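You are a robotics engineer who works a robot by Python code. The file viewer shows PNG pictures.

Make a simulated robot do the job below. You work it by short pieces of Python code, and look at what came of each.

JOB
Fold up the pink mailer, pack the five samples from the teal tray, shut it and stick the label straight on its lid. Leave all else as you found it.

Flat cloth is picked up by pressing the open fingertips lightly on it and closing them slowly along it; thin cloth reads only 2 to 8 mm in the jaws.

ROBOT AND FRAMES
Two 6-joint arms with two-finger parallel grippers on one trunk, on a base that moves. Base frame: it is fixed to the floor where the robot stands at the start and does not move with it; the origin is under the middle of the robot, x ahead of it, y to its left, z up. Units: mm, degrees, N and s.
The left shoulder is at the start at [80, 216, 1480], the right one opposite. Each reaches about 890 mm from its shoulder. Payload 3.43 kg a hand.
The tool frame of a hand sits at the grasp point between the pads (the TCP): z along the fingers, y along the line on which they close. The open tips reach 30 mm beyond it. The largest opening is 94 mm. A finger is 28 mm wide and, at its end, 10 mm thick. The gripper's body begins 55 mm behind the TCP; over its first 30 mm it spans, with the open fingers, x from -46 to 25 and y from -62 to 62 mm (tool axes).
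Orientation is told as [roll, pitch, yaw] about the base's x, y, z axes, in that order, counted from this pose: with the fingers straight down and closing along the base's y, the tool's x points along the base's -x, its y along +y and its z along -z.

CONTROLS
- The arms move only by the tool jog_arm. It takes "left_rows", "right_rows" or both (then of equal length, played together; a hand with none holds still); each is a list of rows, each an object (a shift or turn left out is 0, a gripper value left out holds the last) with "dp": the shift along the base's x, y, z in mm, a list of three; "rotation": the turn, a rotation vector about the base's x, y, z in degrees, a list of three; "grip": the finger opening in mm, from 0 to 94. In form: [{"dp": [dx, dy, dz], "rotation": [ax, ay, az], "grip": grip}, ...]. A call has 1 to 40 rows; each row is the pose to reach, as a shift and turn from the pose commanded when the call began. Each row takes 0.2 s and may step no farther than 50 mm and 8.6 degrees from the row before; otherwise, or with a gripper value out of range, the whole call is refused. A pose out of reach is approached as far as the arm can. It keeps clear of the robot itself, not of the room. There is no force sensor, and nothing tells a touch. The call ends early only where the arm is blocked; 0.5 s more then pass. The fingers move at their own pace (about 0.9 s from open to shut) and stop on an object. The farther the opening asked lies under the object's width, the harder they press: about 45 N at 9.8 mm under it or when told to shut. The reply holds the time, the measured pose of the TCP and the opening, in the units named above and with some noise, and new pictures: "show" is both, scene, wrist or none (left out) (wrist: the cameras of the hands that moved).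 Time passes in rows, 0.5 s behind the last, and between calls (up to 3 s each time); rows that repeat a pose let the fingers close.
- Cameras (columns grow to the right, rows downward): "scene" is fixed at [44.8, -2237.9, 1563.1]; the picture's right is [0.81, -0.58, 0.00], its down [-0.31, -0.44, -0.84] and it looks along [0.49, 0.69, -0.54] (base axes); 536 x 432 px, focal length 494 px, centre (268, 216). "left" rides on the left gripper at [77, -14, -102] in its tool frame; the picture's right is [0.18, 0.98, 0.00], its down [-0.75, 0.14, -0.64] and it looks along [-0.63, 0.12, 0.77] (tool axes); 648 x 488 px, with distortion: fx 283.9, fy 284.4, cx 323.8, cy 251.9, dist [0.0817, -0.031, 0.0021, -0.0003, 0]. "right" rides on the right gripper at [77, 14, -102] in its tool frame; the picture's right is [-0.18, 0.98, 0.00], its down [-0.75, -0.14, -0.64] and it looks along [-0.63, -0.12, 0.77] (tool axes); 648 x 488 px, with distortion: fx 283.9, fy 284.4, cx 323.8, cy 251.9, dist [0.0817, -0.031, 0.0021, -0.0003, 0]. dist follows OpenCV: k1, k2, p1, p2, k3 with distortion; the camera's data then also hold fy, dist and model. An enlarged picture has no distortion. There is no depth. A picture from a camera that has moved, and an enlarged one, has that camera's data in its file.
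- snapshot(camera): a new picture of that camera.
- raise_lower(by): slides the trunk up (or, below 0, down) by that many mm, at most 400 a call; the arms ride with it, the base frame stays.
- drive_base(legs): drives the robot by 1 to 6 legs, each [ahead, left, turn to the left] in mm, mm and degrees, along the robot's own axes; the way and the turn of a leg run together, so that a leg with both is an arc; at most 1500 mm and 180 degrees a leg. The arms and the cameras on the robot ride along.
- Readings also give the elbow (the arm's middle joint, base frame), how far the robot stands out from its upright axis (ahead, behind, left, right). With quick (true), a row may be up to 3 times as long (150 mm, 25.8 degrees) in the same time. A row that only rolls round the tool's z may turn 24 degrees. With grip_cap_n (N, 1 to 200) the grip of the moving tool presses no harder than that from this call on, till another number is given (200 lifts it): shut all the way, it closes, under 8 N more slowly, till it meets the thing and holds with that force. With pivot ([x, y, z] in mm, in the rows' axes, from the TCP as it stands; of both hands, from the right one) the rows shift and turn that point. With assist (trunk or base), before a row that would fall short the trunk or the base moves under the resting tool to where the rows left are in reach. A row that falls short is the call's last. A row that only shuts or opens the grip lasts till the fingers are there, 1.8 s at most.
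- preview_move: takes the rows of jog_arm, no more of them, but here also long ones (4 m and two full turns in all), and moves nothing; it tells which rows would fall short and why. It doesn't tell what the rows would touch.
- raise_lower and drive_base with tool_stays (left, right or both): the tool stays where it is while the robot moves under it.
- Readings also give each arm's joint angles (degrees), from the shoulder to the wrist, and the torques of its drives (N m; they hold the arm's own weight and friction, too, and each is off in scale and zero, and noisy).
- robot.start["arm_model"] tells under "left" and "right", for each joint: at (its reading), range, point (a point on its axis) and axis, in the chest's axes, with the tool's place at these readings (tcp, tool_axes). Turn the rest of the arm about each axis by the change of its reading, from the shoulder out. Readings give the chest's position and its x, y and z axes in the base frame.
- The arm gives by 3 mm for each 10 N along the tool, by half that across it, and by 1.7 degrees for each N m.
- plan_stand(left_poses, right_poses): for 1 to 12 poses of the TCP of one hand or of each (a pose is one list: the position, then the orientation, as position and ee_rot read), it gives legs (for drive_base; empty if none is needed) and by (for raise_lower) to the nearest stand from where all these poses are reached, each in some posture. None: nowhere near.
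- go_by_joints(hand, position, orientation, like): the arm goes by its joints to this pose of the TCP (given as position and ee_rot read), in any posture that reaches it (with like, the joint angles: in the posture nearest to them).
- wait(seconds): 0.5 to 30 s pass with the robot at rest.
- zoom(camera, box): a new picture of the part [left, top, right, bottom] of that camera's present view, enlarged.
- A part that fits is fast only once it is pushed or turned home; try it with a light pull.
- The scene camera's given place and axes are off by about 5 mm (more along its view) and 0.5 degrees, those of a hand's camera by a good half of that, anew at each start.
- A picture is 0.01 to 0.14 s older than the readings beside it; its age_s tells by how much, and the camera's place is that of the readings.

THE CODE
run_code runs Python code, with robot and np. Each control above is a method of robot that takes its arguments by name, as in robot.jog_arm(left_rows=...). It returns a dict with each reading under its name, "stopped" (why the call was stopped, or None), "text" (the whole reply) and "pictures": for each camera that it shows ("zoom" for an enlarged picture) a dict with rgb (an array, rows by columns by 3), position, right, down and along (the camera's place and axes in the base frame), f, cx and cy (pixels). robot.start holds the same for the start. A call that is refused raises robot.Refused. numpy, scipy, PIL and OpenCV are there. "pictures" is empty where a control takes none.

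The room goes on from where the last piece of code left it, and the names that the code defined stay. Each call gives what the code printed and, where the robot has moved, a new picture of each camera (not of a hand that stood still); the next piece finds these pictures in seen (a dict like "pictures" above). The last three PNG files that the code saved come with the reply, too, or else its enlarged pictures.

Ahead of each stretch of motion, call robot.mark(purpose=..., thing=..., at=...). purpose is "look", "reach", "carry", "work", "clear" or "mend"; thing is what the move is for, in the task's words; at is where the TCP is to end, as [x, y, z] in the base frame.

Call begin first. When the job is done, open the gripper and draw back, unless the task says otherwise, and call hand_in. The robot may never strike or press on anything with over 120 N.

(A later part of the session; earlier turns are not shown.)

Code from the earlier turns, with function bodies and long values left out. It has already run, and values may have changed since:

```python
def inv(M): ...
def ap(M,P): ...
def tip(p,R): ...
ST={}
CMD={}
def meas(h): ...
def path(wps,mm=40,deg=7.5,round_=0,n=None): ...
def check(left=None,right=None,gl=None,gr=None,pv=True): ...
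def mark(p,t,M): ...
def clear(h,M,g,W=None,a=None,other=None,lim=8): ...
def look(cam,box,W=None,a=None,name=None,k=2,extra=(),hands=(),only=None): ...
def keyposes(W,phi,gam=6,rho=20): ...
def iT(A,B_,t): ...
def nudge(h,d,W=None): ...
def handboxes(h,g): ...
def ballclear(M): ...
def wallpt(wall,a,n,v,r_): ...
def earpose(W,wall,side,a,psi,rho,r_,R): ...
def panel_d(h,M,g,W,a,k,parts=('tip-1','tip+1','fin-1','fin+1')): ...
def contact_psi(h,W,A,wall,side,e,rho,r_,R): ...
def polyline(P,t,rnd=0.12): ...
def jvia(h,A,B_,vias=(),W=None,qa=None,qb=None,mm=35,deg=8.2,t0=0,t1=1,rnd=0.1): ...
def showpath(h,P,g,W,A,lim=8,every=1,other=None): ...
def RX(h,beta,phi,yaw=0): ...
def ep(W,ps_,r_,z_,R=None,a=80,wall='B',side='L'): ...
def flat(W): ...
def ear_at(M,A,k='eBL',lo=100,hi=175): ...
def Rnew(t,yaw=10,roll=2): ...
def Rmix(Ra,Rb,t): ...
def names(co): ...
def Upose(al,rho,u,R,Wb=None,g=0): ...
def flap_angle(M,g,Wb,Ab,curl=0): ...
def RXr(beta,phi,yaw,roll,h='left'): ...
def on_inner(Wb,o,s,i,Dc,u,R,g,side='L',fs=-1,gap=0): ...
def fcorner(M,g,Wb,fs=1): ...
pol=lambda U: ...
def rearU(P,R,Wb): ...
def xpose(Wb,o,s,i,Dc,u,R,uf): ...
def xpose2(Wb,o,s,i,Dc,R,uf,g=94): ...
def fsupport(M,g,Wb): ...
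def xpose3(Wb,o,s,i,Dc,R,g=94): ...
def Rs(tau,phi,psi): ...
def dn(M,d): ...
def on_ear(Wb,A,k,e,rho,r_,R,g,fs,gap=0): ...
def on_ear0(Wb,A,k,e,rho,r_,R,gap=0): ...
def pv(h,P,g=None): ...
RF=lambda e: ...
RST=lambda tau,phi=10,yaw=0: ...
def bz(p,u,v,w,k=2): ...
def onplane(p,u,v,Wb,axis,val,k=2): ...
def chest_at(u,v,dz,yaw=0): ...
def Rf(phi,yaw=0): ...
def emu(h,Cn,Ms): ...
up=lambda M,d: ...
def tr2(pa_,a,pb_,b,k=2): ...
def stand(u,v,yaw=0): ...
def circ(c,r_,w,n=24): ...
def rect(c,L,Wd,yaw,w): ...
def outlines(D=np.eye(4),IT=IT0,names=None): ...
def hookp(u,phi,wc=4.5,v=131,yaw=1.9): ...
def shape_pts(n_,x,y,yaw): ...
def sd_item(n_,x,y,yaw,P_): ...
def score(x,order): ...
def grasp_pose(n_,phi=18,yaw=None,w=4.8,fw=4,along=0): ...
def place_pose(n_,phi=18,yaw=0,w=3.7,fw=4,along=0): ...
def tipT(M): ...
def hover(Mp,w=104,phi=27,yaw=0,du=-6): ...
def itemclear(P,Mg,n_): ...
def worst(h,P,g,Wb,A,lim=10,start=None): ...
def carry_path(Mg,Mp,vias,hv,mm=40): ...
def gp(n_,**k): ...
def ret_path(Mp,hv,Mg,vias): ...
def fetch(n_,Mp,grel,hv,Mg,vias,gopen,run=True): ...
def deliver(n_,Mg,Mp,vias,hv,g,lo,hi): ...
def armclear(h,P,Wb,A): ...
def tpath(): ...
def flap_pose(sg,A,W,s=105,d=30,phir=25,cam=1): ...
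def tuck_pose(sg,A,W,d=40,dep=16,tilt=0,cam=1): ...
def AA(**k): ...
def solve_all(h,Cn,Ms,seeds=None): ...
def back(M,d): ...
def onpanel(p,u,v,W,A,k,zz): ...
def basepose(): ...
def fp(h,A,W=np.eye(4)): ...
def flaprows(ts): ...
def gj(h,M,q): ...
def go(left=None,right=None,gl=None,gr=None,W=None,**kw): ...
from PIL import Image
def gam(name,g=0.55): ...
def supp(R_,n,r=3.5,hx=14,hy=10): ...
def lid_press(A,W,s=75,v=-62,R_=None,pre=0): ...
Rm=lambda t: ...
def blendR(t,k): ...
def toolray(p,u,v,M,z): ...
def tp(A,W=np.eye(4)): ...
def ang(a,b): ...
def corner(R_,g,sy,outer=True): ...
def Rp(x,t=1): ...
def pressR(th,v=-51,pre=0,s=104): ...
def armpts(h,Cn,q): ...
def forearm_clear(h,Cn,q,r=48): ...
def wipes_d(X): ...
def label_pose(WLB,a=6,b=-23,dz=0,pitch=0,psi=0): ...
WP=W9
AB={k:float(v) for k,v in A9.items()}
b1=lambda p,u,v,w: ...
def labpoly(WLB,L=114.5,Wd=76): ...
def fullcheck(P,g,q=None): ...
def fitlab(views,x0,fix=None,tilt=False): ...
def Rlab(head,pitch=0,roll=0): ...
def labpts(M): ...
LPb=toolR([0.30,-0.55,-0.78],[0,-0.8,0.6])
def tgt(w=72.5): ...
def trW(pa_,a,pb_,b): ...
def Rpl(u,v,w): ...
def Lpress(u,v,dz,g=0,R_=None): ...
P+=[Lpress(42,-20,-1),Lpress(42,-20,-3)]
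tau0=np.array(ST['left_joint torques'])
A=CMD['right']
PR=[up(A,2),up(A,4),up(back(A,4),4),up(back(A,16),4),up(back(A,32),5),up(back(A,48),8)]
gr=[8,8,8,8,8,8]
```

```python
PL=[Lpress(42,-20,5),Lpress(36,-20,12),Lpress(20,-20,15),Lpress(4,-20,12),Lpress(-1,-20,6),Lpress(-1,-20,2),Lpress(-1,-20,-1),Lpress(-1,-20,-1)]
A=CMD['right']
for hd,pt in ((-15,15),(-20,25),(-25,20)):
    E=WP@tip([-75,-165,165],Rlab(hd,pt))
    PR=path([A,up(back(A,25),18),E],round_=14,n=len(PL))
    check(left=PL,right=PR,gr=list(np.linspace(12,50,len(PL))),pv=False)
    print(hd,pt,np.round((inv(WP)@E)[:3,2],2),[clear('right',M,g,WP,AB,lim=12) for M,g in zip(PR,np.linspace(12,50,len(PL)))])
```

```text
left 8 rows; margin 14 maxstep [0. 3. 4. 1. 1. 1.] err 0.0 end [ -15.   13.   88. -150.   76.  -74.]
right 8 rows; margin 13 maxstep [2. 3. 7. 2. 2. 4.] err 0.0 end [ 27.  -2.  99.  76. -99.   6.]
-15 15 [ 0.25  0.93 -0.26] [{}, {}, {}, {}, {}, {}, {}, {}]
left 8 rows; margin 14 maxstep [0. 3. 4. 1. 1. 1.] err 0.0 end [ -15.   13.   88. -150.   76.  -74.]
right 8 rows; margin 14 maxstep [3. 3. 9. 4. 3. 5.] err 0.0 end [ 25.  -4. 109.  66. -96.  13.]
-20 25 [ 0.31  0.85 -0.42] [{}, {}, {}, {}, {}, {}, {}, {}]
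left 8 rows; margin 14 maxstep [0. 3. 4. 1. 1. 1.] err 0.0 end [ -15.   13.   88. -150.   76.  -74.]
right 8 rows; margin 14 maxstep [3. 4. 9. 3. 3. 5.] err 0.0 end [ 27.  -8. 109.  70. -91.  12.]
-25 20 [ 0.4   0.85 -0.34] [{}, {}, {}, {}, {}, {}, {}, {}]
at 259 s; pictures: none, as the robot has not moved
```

```python
E=WP@tip([-75,-165,165],Rlab(-20,25))
PR=path([A,up(back(A,25),18),E],round_=14,n=len(PL))
mark("work","label",PL[-1])
r=go(left=PL,right=PR,gr=[float(x) for x in np.linspace(16,70,len(PL))],W=WP)
pL=look('left',[160,20,540,360],WP,AB,name='a.png',only=['lid'],extra=[tgt()])
pS=look('scene',[72,112,128,146],name='c.png')
```

```text
left tip [  8.3 -29.2  83.4] z [ 0.3  -0.55 -0.78] | meas-cmd [1.8 0.3 3.9] [-0.3 -0.3  0.1] gap 0.2 q [-15.0, 12.7, 0.0, 89.0, -149.5, 76.7, -74.4] tau [2.9, 7.32, 0.28, 4.5, -0.33, 0.36, -0.27]
right tip [ -74.5 -162.4  164.4] z [ 0.31  0.85 -0.42] | meas-cmd [ 0.5  2.6 -0.6] [-0.1  0.1  0. ] gap 69.7 q [25.0, -4.5, 0.0, 109.6, 65.7, -96.4, 13.8] tau [0.65, 5.57, -0.69, 7.74, 1.25, 0.57, 0.03]
t 261.6 chest [-67.2, -556.6, 1481.2]
at 262 s; pictures: scene, right, left, a.png, c.png
```

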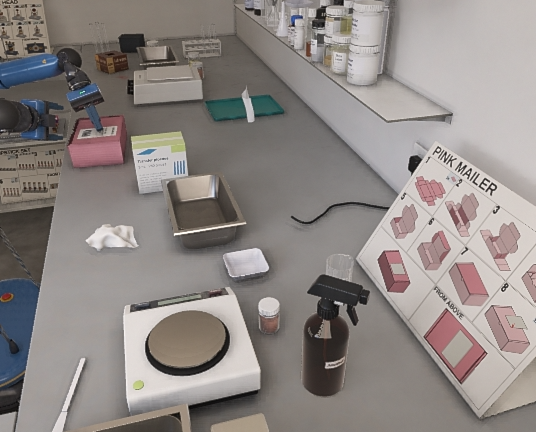

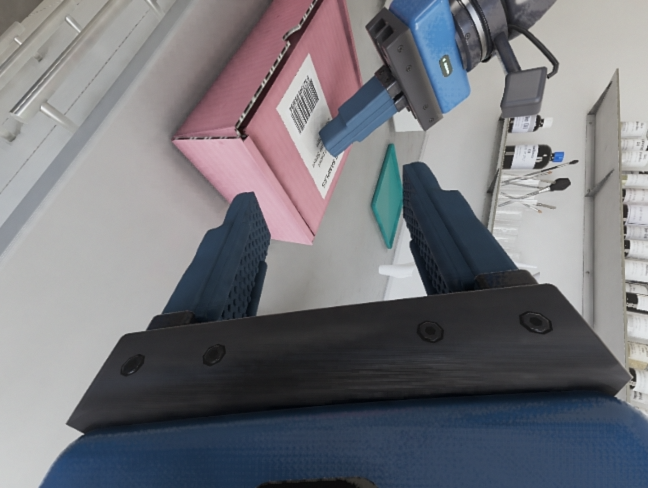

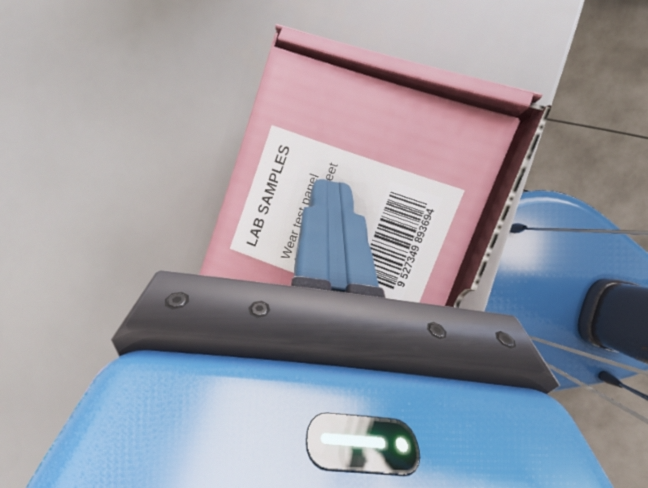

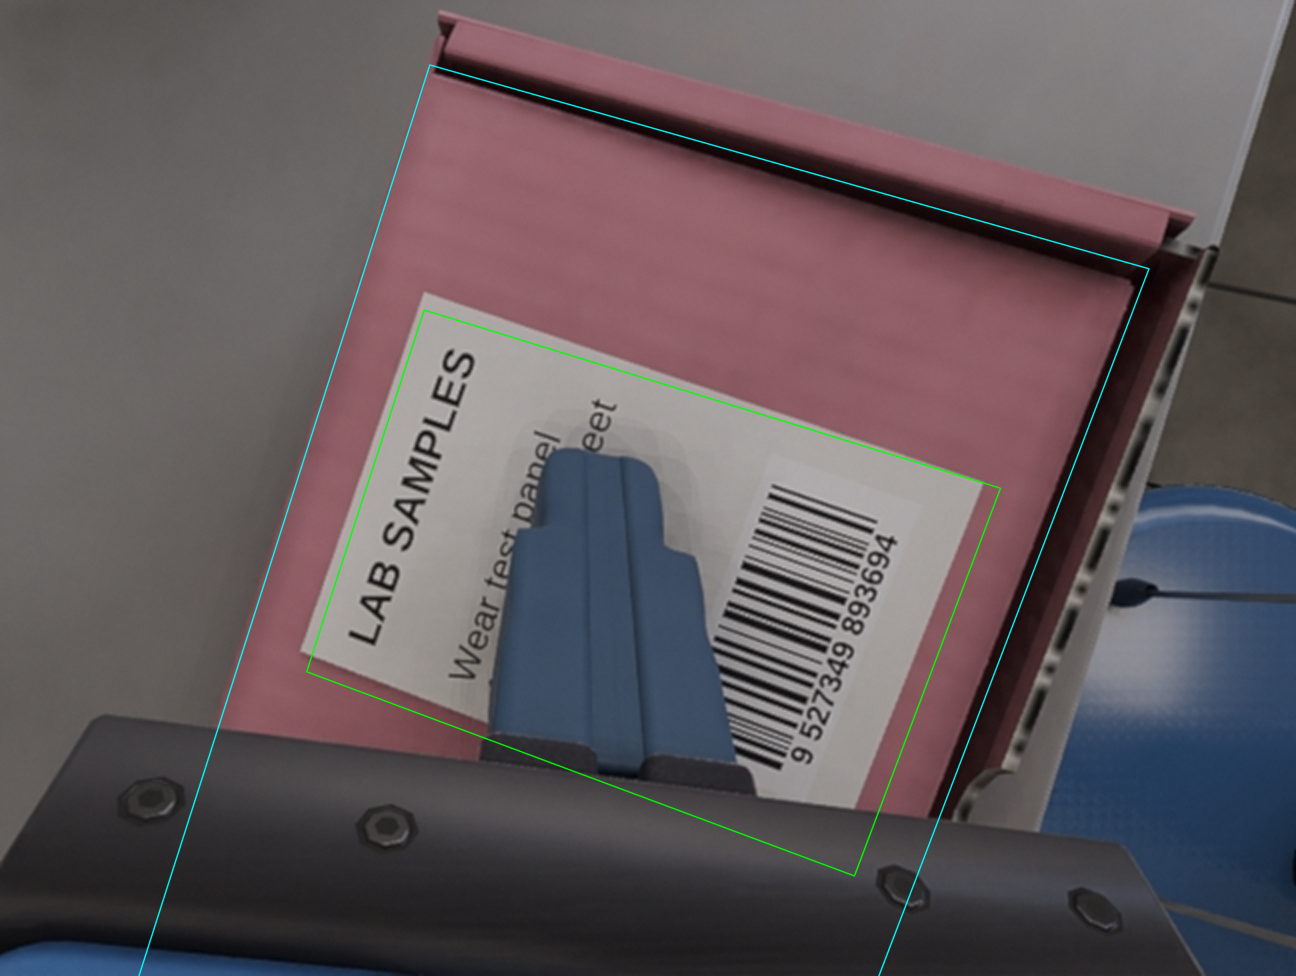

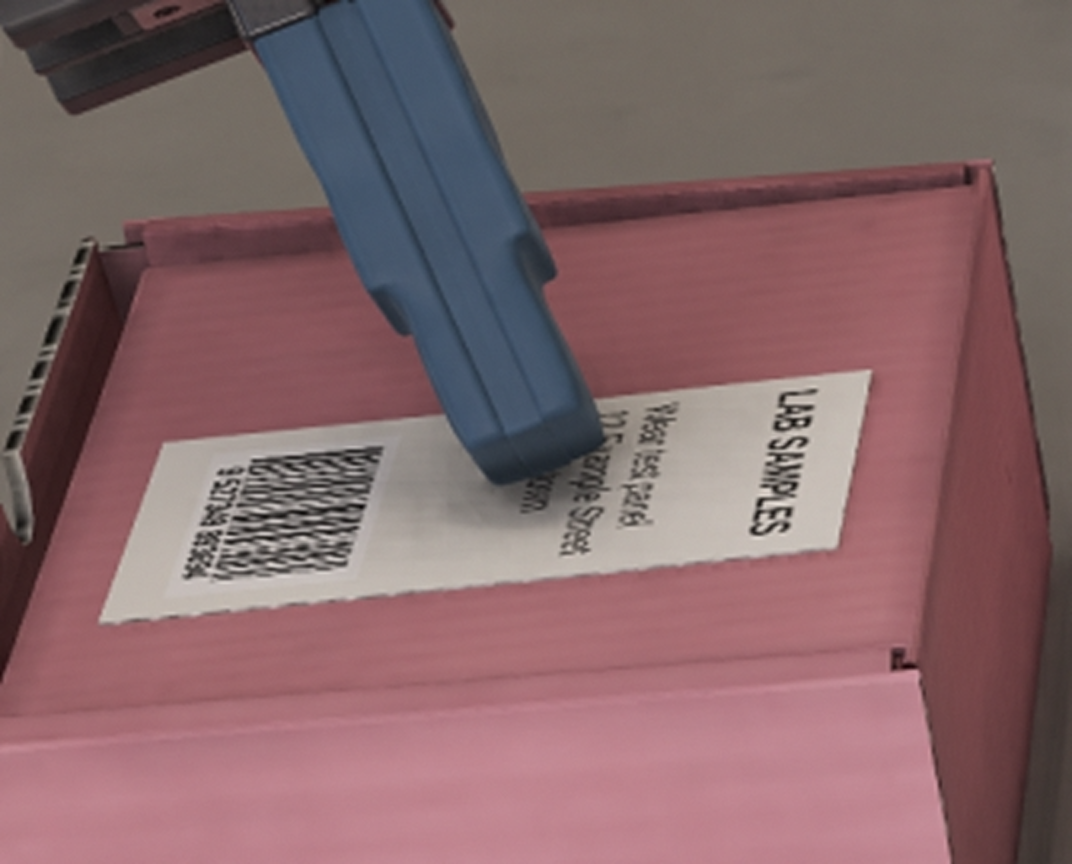

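```python
PL=[Lpress(-1,-20,6),Lpress(-7,-20,12),Lpress(-21,-20,14),Lpress(-35,-20,11),Lpress(-39,-20,6),Lpress(-39,-20,2),Lpress(-39,-20,-1.5),Lpress(-39,-20,-1.5)]
check(left=PL)
print(clear('left',PL[-1],0,WP,AB,other=(meas('right'),70),lim=10))
mark("work","label",PL[-1])
r=go(left=PL,W=WP)
pR=look('right',[220,0,400,220],name='b.png')
pS=look('scene',[64,110,130,170],name='c.png')
```

```text
left 8 rows; margin 13 maxstep [0. 2. 3. 0. 1. 1.] err 0.0 end [ -16.    6.   96. -150.   77.  -73.]
every row is in reach
{'tip-1/lid': -0.4, 'tip+1/lid': -1.9}
left tip [-29.5 -28.   80.5] z [ 0.3  -0.55 -0.78] | meas-cmd [2.  1.4 2.3] [-0.3 -0.3  0.1] gap 0.2 q [-16.0, 6.6, 0.0, 96.8, -150.2, 77.6, -72.7] tau [1.89, 5.51, 0.1, 3.94, -0.03, 0.45, -0.32]
t 263.3 chest [-67.7, -555.8, 1479.6]
at 263 s; pictures: scene, left, b.png, c.png
```

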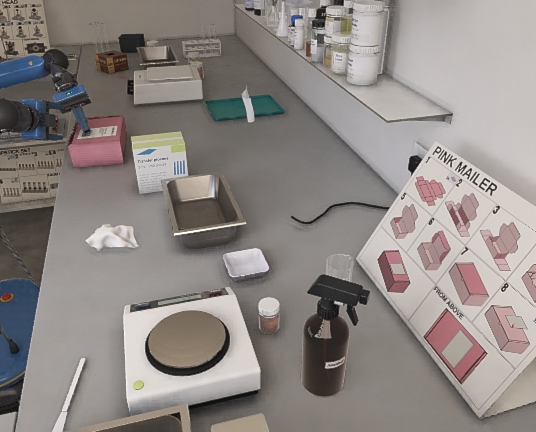

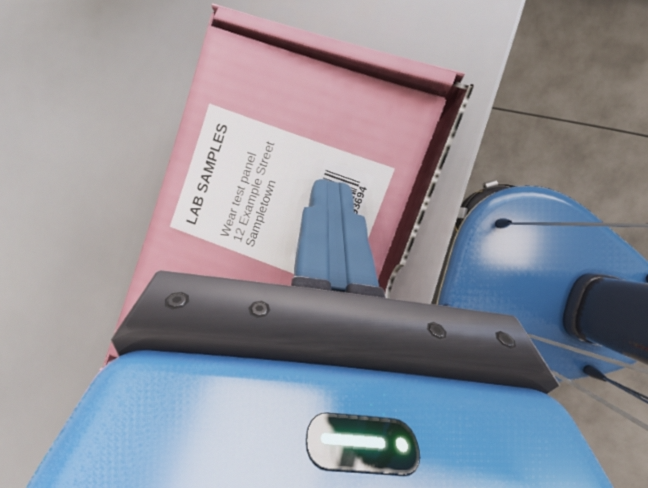

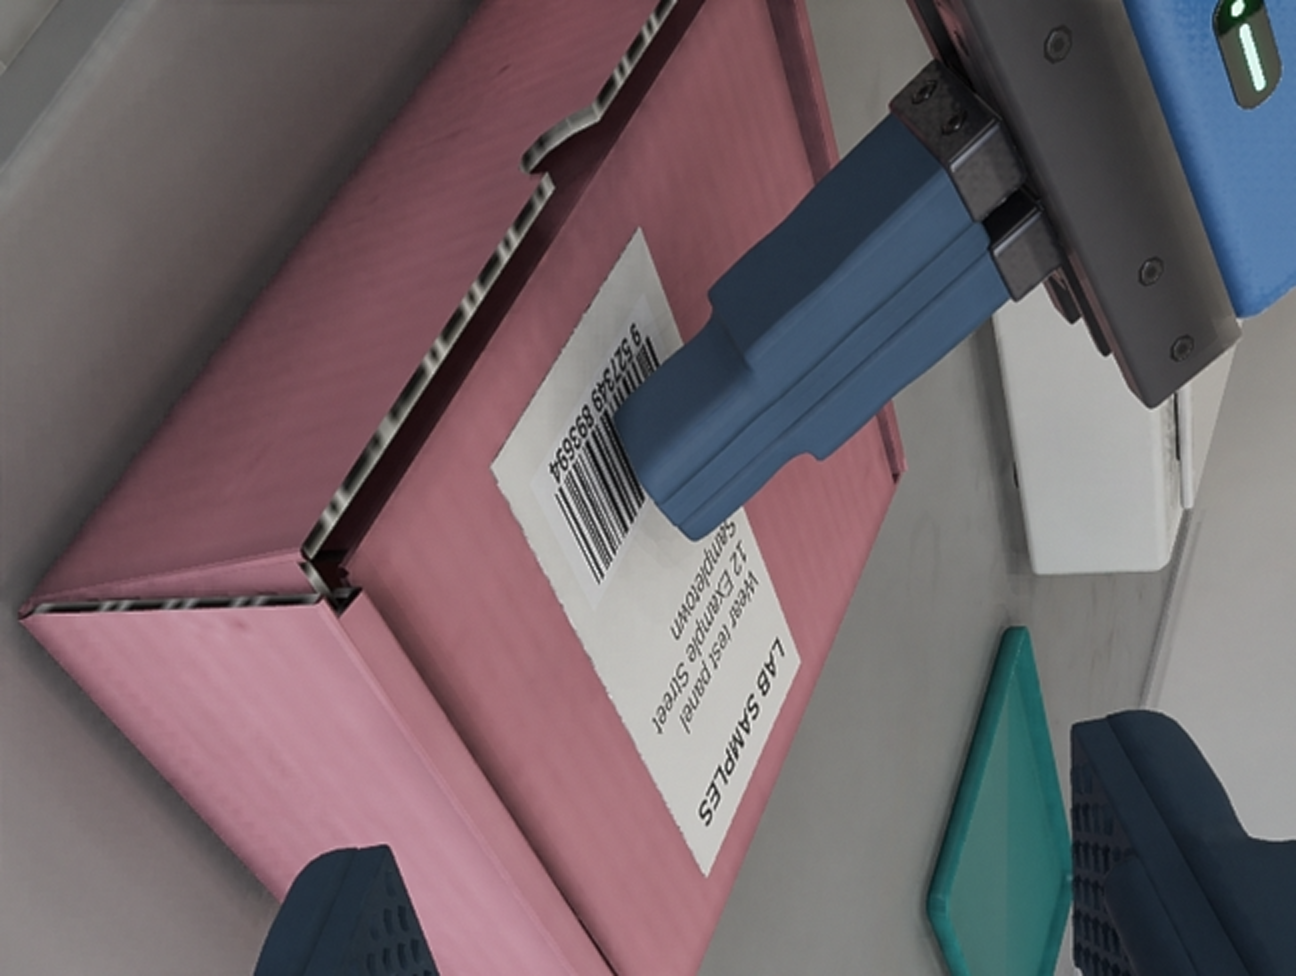

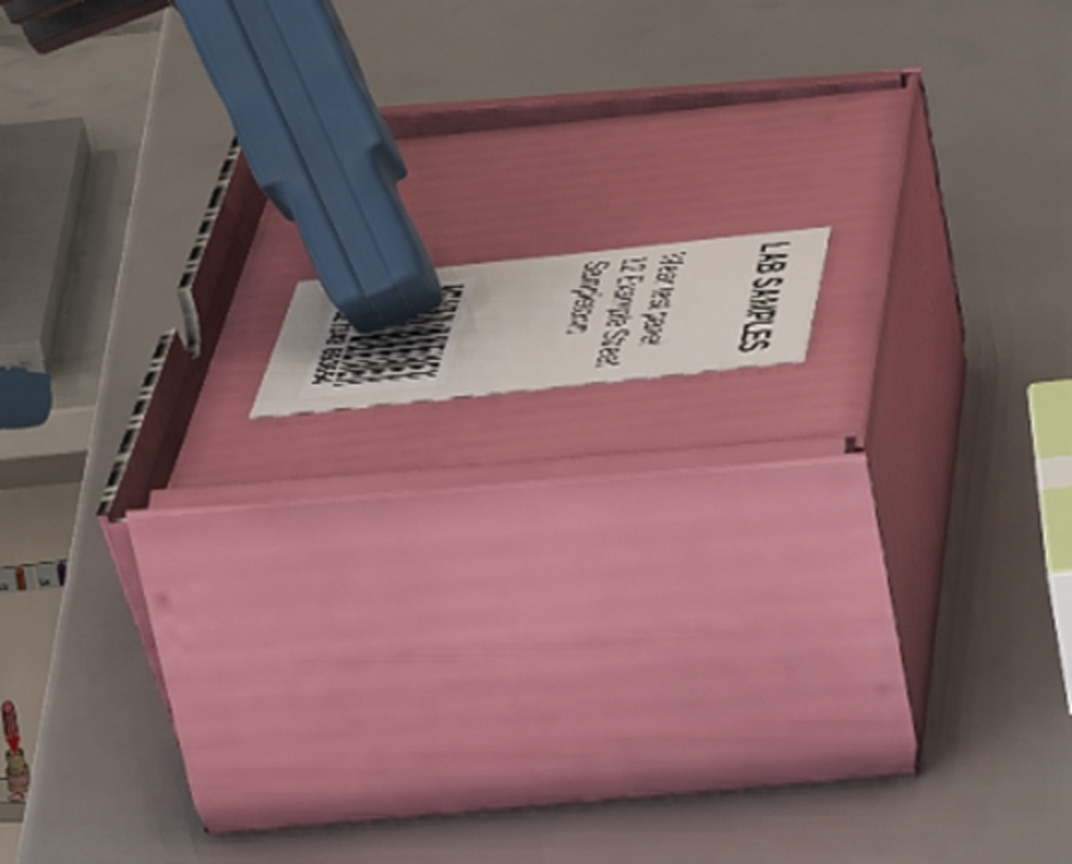

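```python
A=CMD['left']
for tp in ([-50,90,230],[-40,110,240],[-30,100,220]):
    E=WP@tip(tp,LPb)
    PL=path([A,up(A,30),E],round_=16,mm=30)
    PL=[up(A,8)]+PL
    check(left=PL,pv=False)
    print(tp,[clear('left',M,60,WP,AB,other=(meas('right'),70),lim=8) for M in PL[2:]])
```

```text
left 8 rows; margin 6 maxstep [3. 2. 4. 2. 5. 1.] err 0.0 end [   2.   11.  119. -142.  109.  -71.]
[-50, 90, 230] [{}, {}, {}, {}, {}, {}]
left 9 rows; margin 3 maxstep [3. 2. 4. 2. 4. 1.] err 0.0 end [   4.   14.  118. -141.  112.  -72.]
[-40, 110, 240] [{}, {}, {}, {}, {}, {}, {}]
left 8 rows; margin 7 maxstep [3. 2. 3. 2. 5. 1.] err 0.0 end [   3.   13.  114. -142.  108.  -73.]
[-30, 100, 220] [{}, {}, {}, {}, {}, {}]
at 263 s; pictures: none, as the robot has not moved
```

```python
E=WP@tip([-25,70,215],LPb)
PL=[up(A,8)]+path([up(A,8),up(A,35),E],round_=16,mm=30)
gl=[0,0]+[float(x) for x in np.linspace(25,80,len(PL)-2)]
check(left=PL,gl=gl)
mark("clear","pink mailer",PL[-1])
r=go(left=PL,gl=gl,W=WP)
pL=look('left',[190,20,490,290],name='a.png')
pR=look('right',[160,0,400,260],name='b.png')
pS=look('scene',[64,110,130,170],name='c.png')
```

```text
left 7 rows; margin 10 maxstep [3. 2. 4. 2. 4. 2.] err 0.0 end [  -2.   13.  113. -144.  105.  -71.]
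every row is in reach
left tip [-22.8  70.6 214.8] z [ 0.3  -0.55 -0.78] | meas-cmd [ 2.2  0.6 -0.2] [-0.1  0.1  0.3] gap 79.6 q [-1.7, 13.4, 0.0, 113.5, -144.1, 104.7, -70.7] tau [2.25, 10.6, 0.19, 6.67, 0.36, -0.25, -0.26]
t 265.3 chest [-67.3, -556.5, 1479.7]
at 265 s; pictures: scene, left, a.png, b.png, c.png
```

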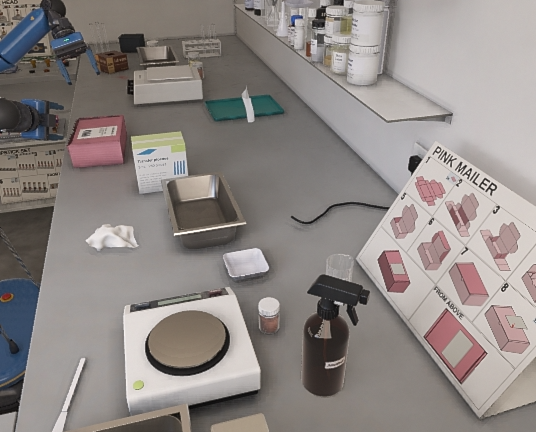

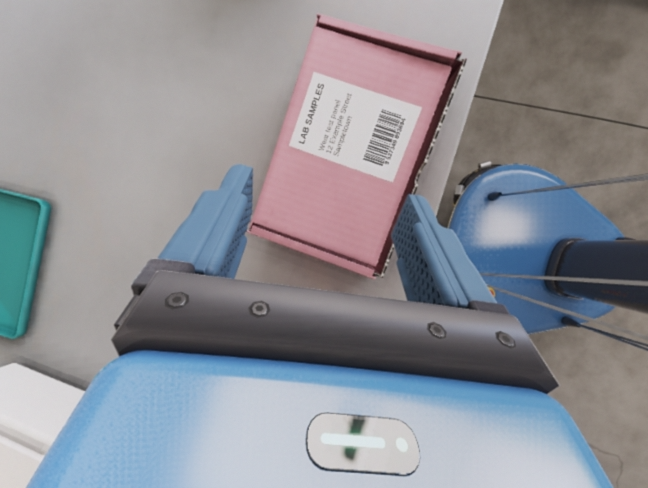

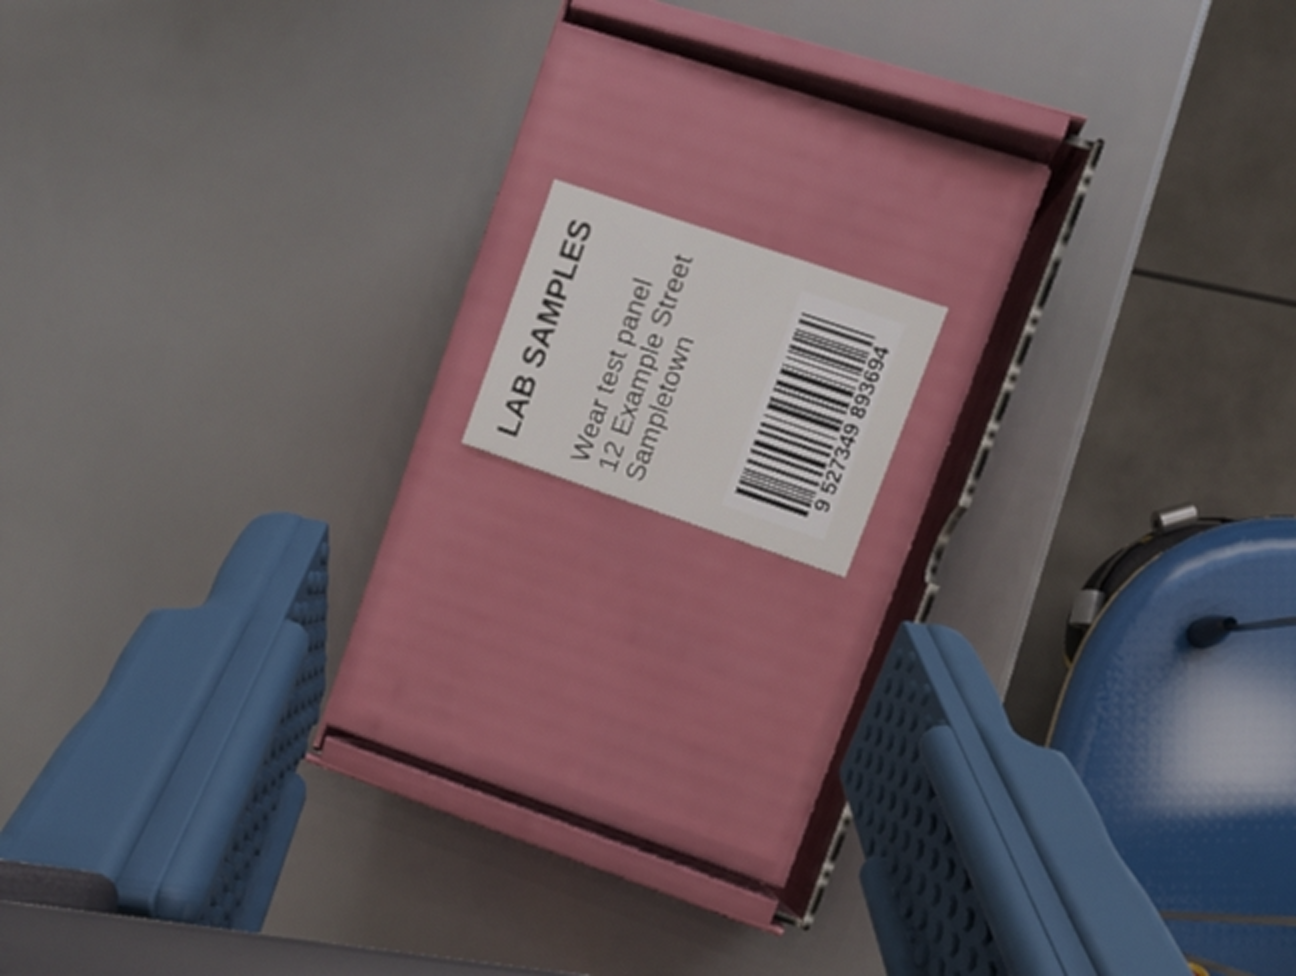

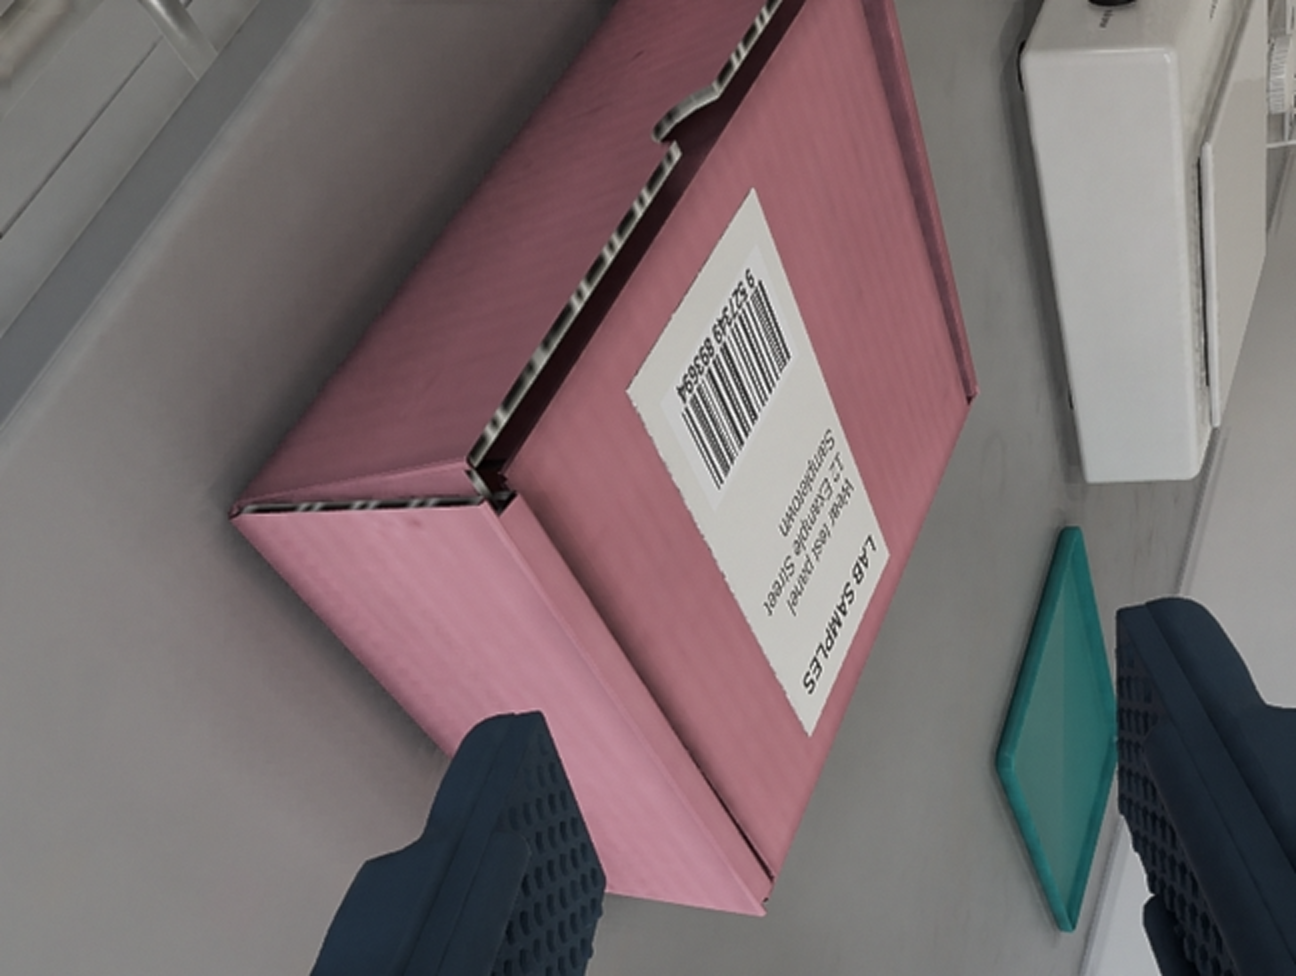

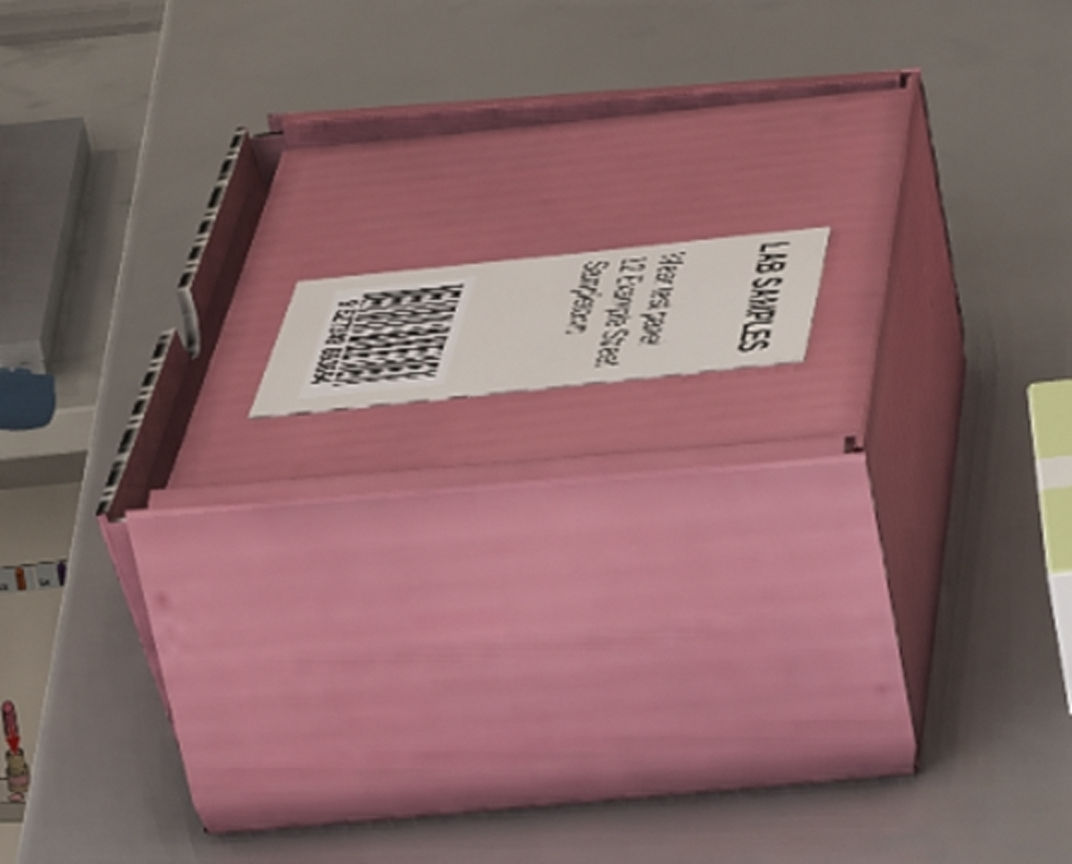

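```python
Lc=[(554,180),(948,308),(846,577),(463,443)]
Rc=[(809,735),(627,391),(753,188),(888,553)]
Sc=[(805,361),(249,418),(298,282),(830,228)]
for a,b,c in zip(Lc,Rc,Sc):
    print('LR',trW(pL,a,pR,b),'LS',trW(pL,a,pS,c))
print('lid front right',trW(pL,(1049,168),pR,(508,478)))
print('front wall top right',trW(pL,(1097,143),pR,(474,462)))
# rectified top view on the lid plane
def lidw(u): return 73.6-(70-u)*0.03
pl=look('left',[220,0,490,290])
U,V=np.meshgrid(np.arange(100,-100,-0.25),np.arange(130,-130,-0.25),indexing='ij')
X=ap(WP,np.stack([U.ravel(),V.ravel(),lidw(U.ravel())],1))
d=X-pl['position']; z=d@pl['along']
mx=(pl['cx']+pl['f']*(d@pl['right'])/z).reshape(U.shape).astype(np.float32); my=(pl['cy']+pl['f']*(d@pl['down'])/z).reshape(U.shape).astype(np.float32)
import cv2
top=cv2.remap(np.asarray(pl['rgb']).astype(np.uint8),mx,my,cv2.INTER_CUBIC)
Image.fromarray(top).save('a.png'); gam('a.png',0.7)
_=look('left',[275,115,335,165],name='b.png'); gam('b.png',0.7)
_=look('right',[290,115,340,205],name='c.png'); gam('c.png',0.7)
```

```text
LR (array([ 57.2, -59.9,  75. ]), array([0.8, 0.8])) LS (array([ 56.8 , -59.82,  73.9 ]), array([0.1, 0.1]))
LR (array([-55.69, -57.74,  71.  ]), array([0.8, 0.8])) LS (array([-57.08, -57.94,  70.  ]), array([0.7, 0.7]))
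LR (array([-54.15,  17.42,  71.1 ]), array([1.1, 1.1])) LS (array([-55.66,  17.62,  70.2 ]), array([0.5, 0.5]))
LR (array([58.44, 15.25, 75.2 ]), array([1.1, 1.1])) LS (array([57.92, 15.62, 74.2 ]), array([0.1, 0.1]))
lid front right (array([-68.27, -99.26,  70.2 ]), array([0.5, 0.5]))
front wall top right (array([ -77.62, -106.5 ,   73.  ]), array([0.3, 0.3]))
at 265 s; pictures: a.png, b.png, c.png
```

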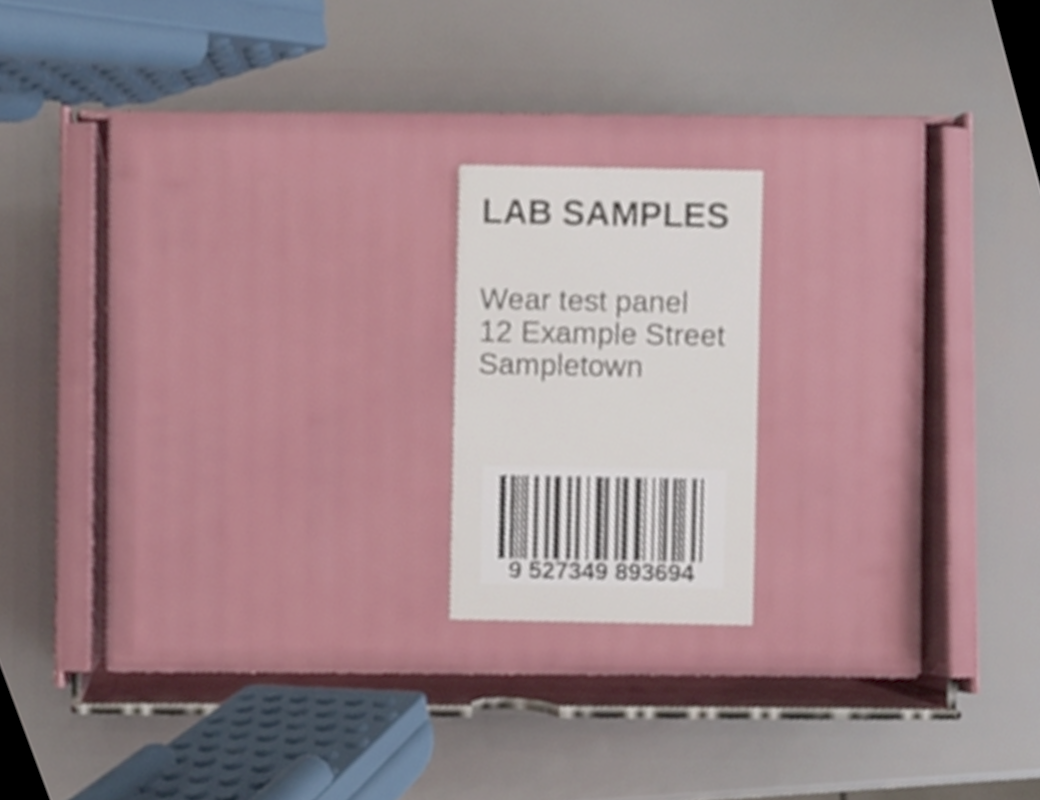

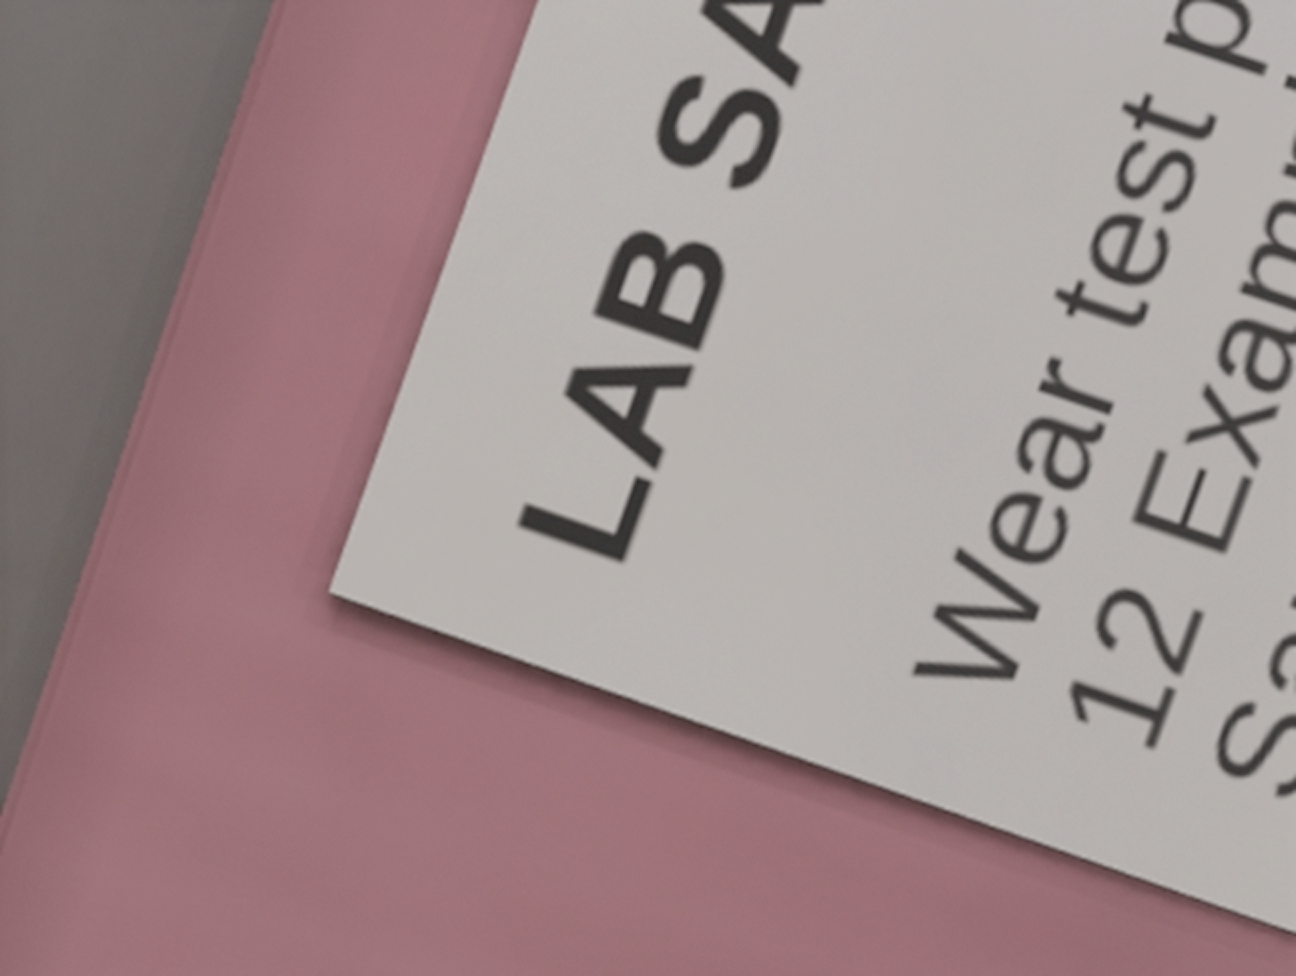

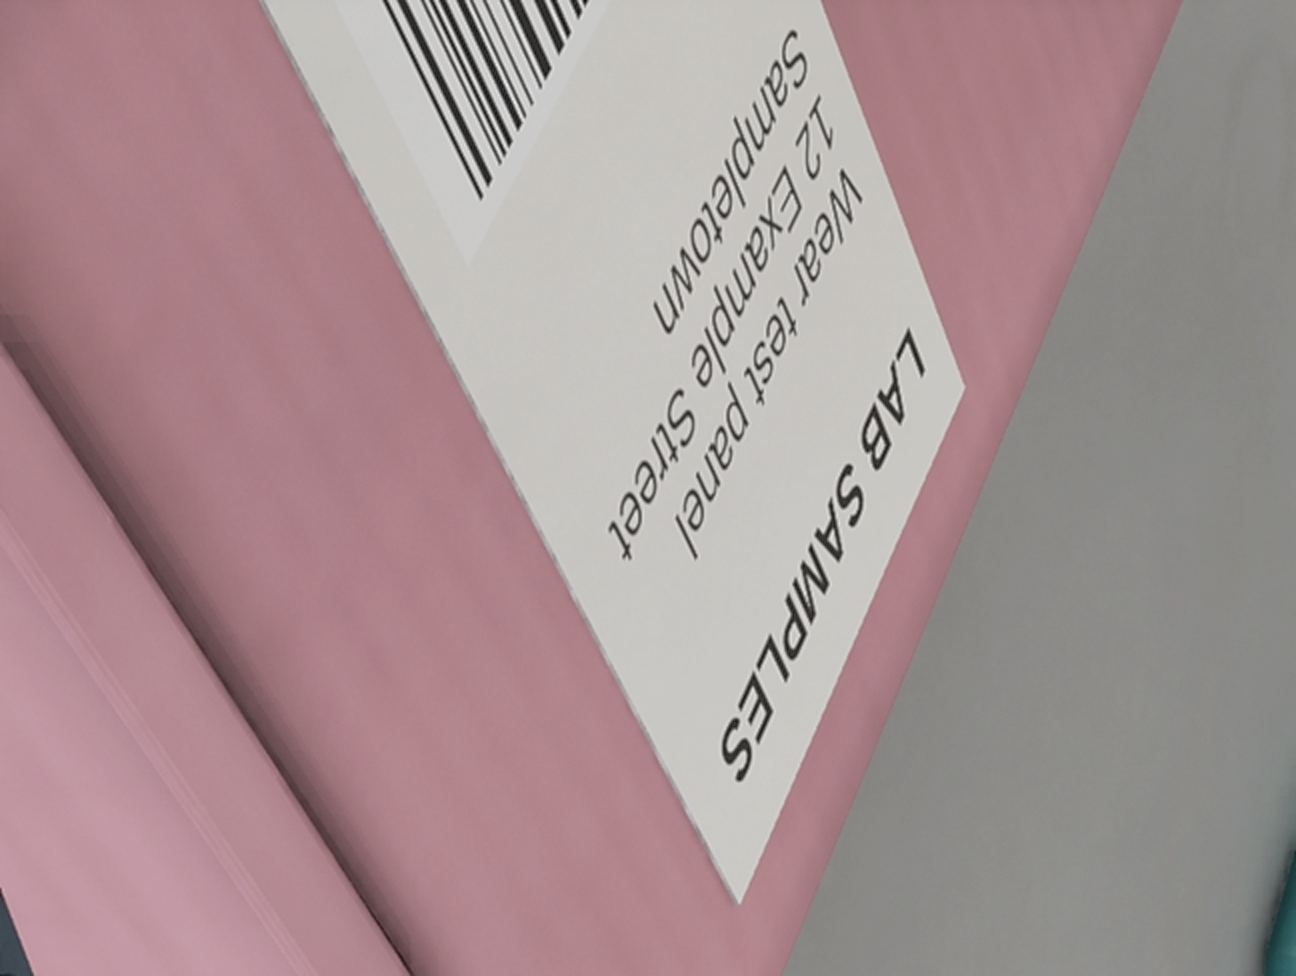

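```python
pa=look('left',[283,125,403,195],name='a.png'); gam('a.png',0.7)
pb=look('left',[300,60,430,135],name='b.png'); gam('b.png',0.7)
pc=look('scene',[100,118,122,136],name='c.png'); gam('c.png',0.7)
```

```text
at 265 s; pictures: a.png, b.png, c.png
```

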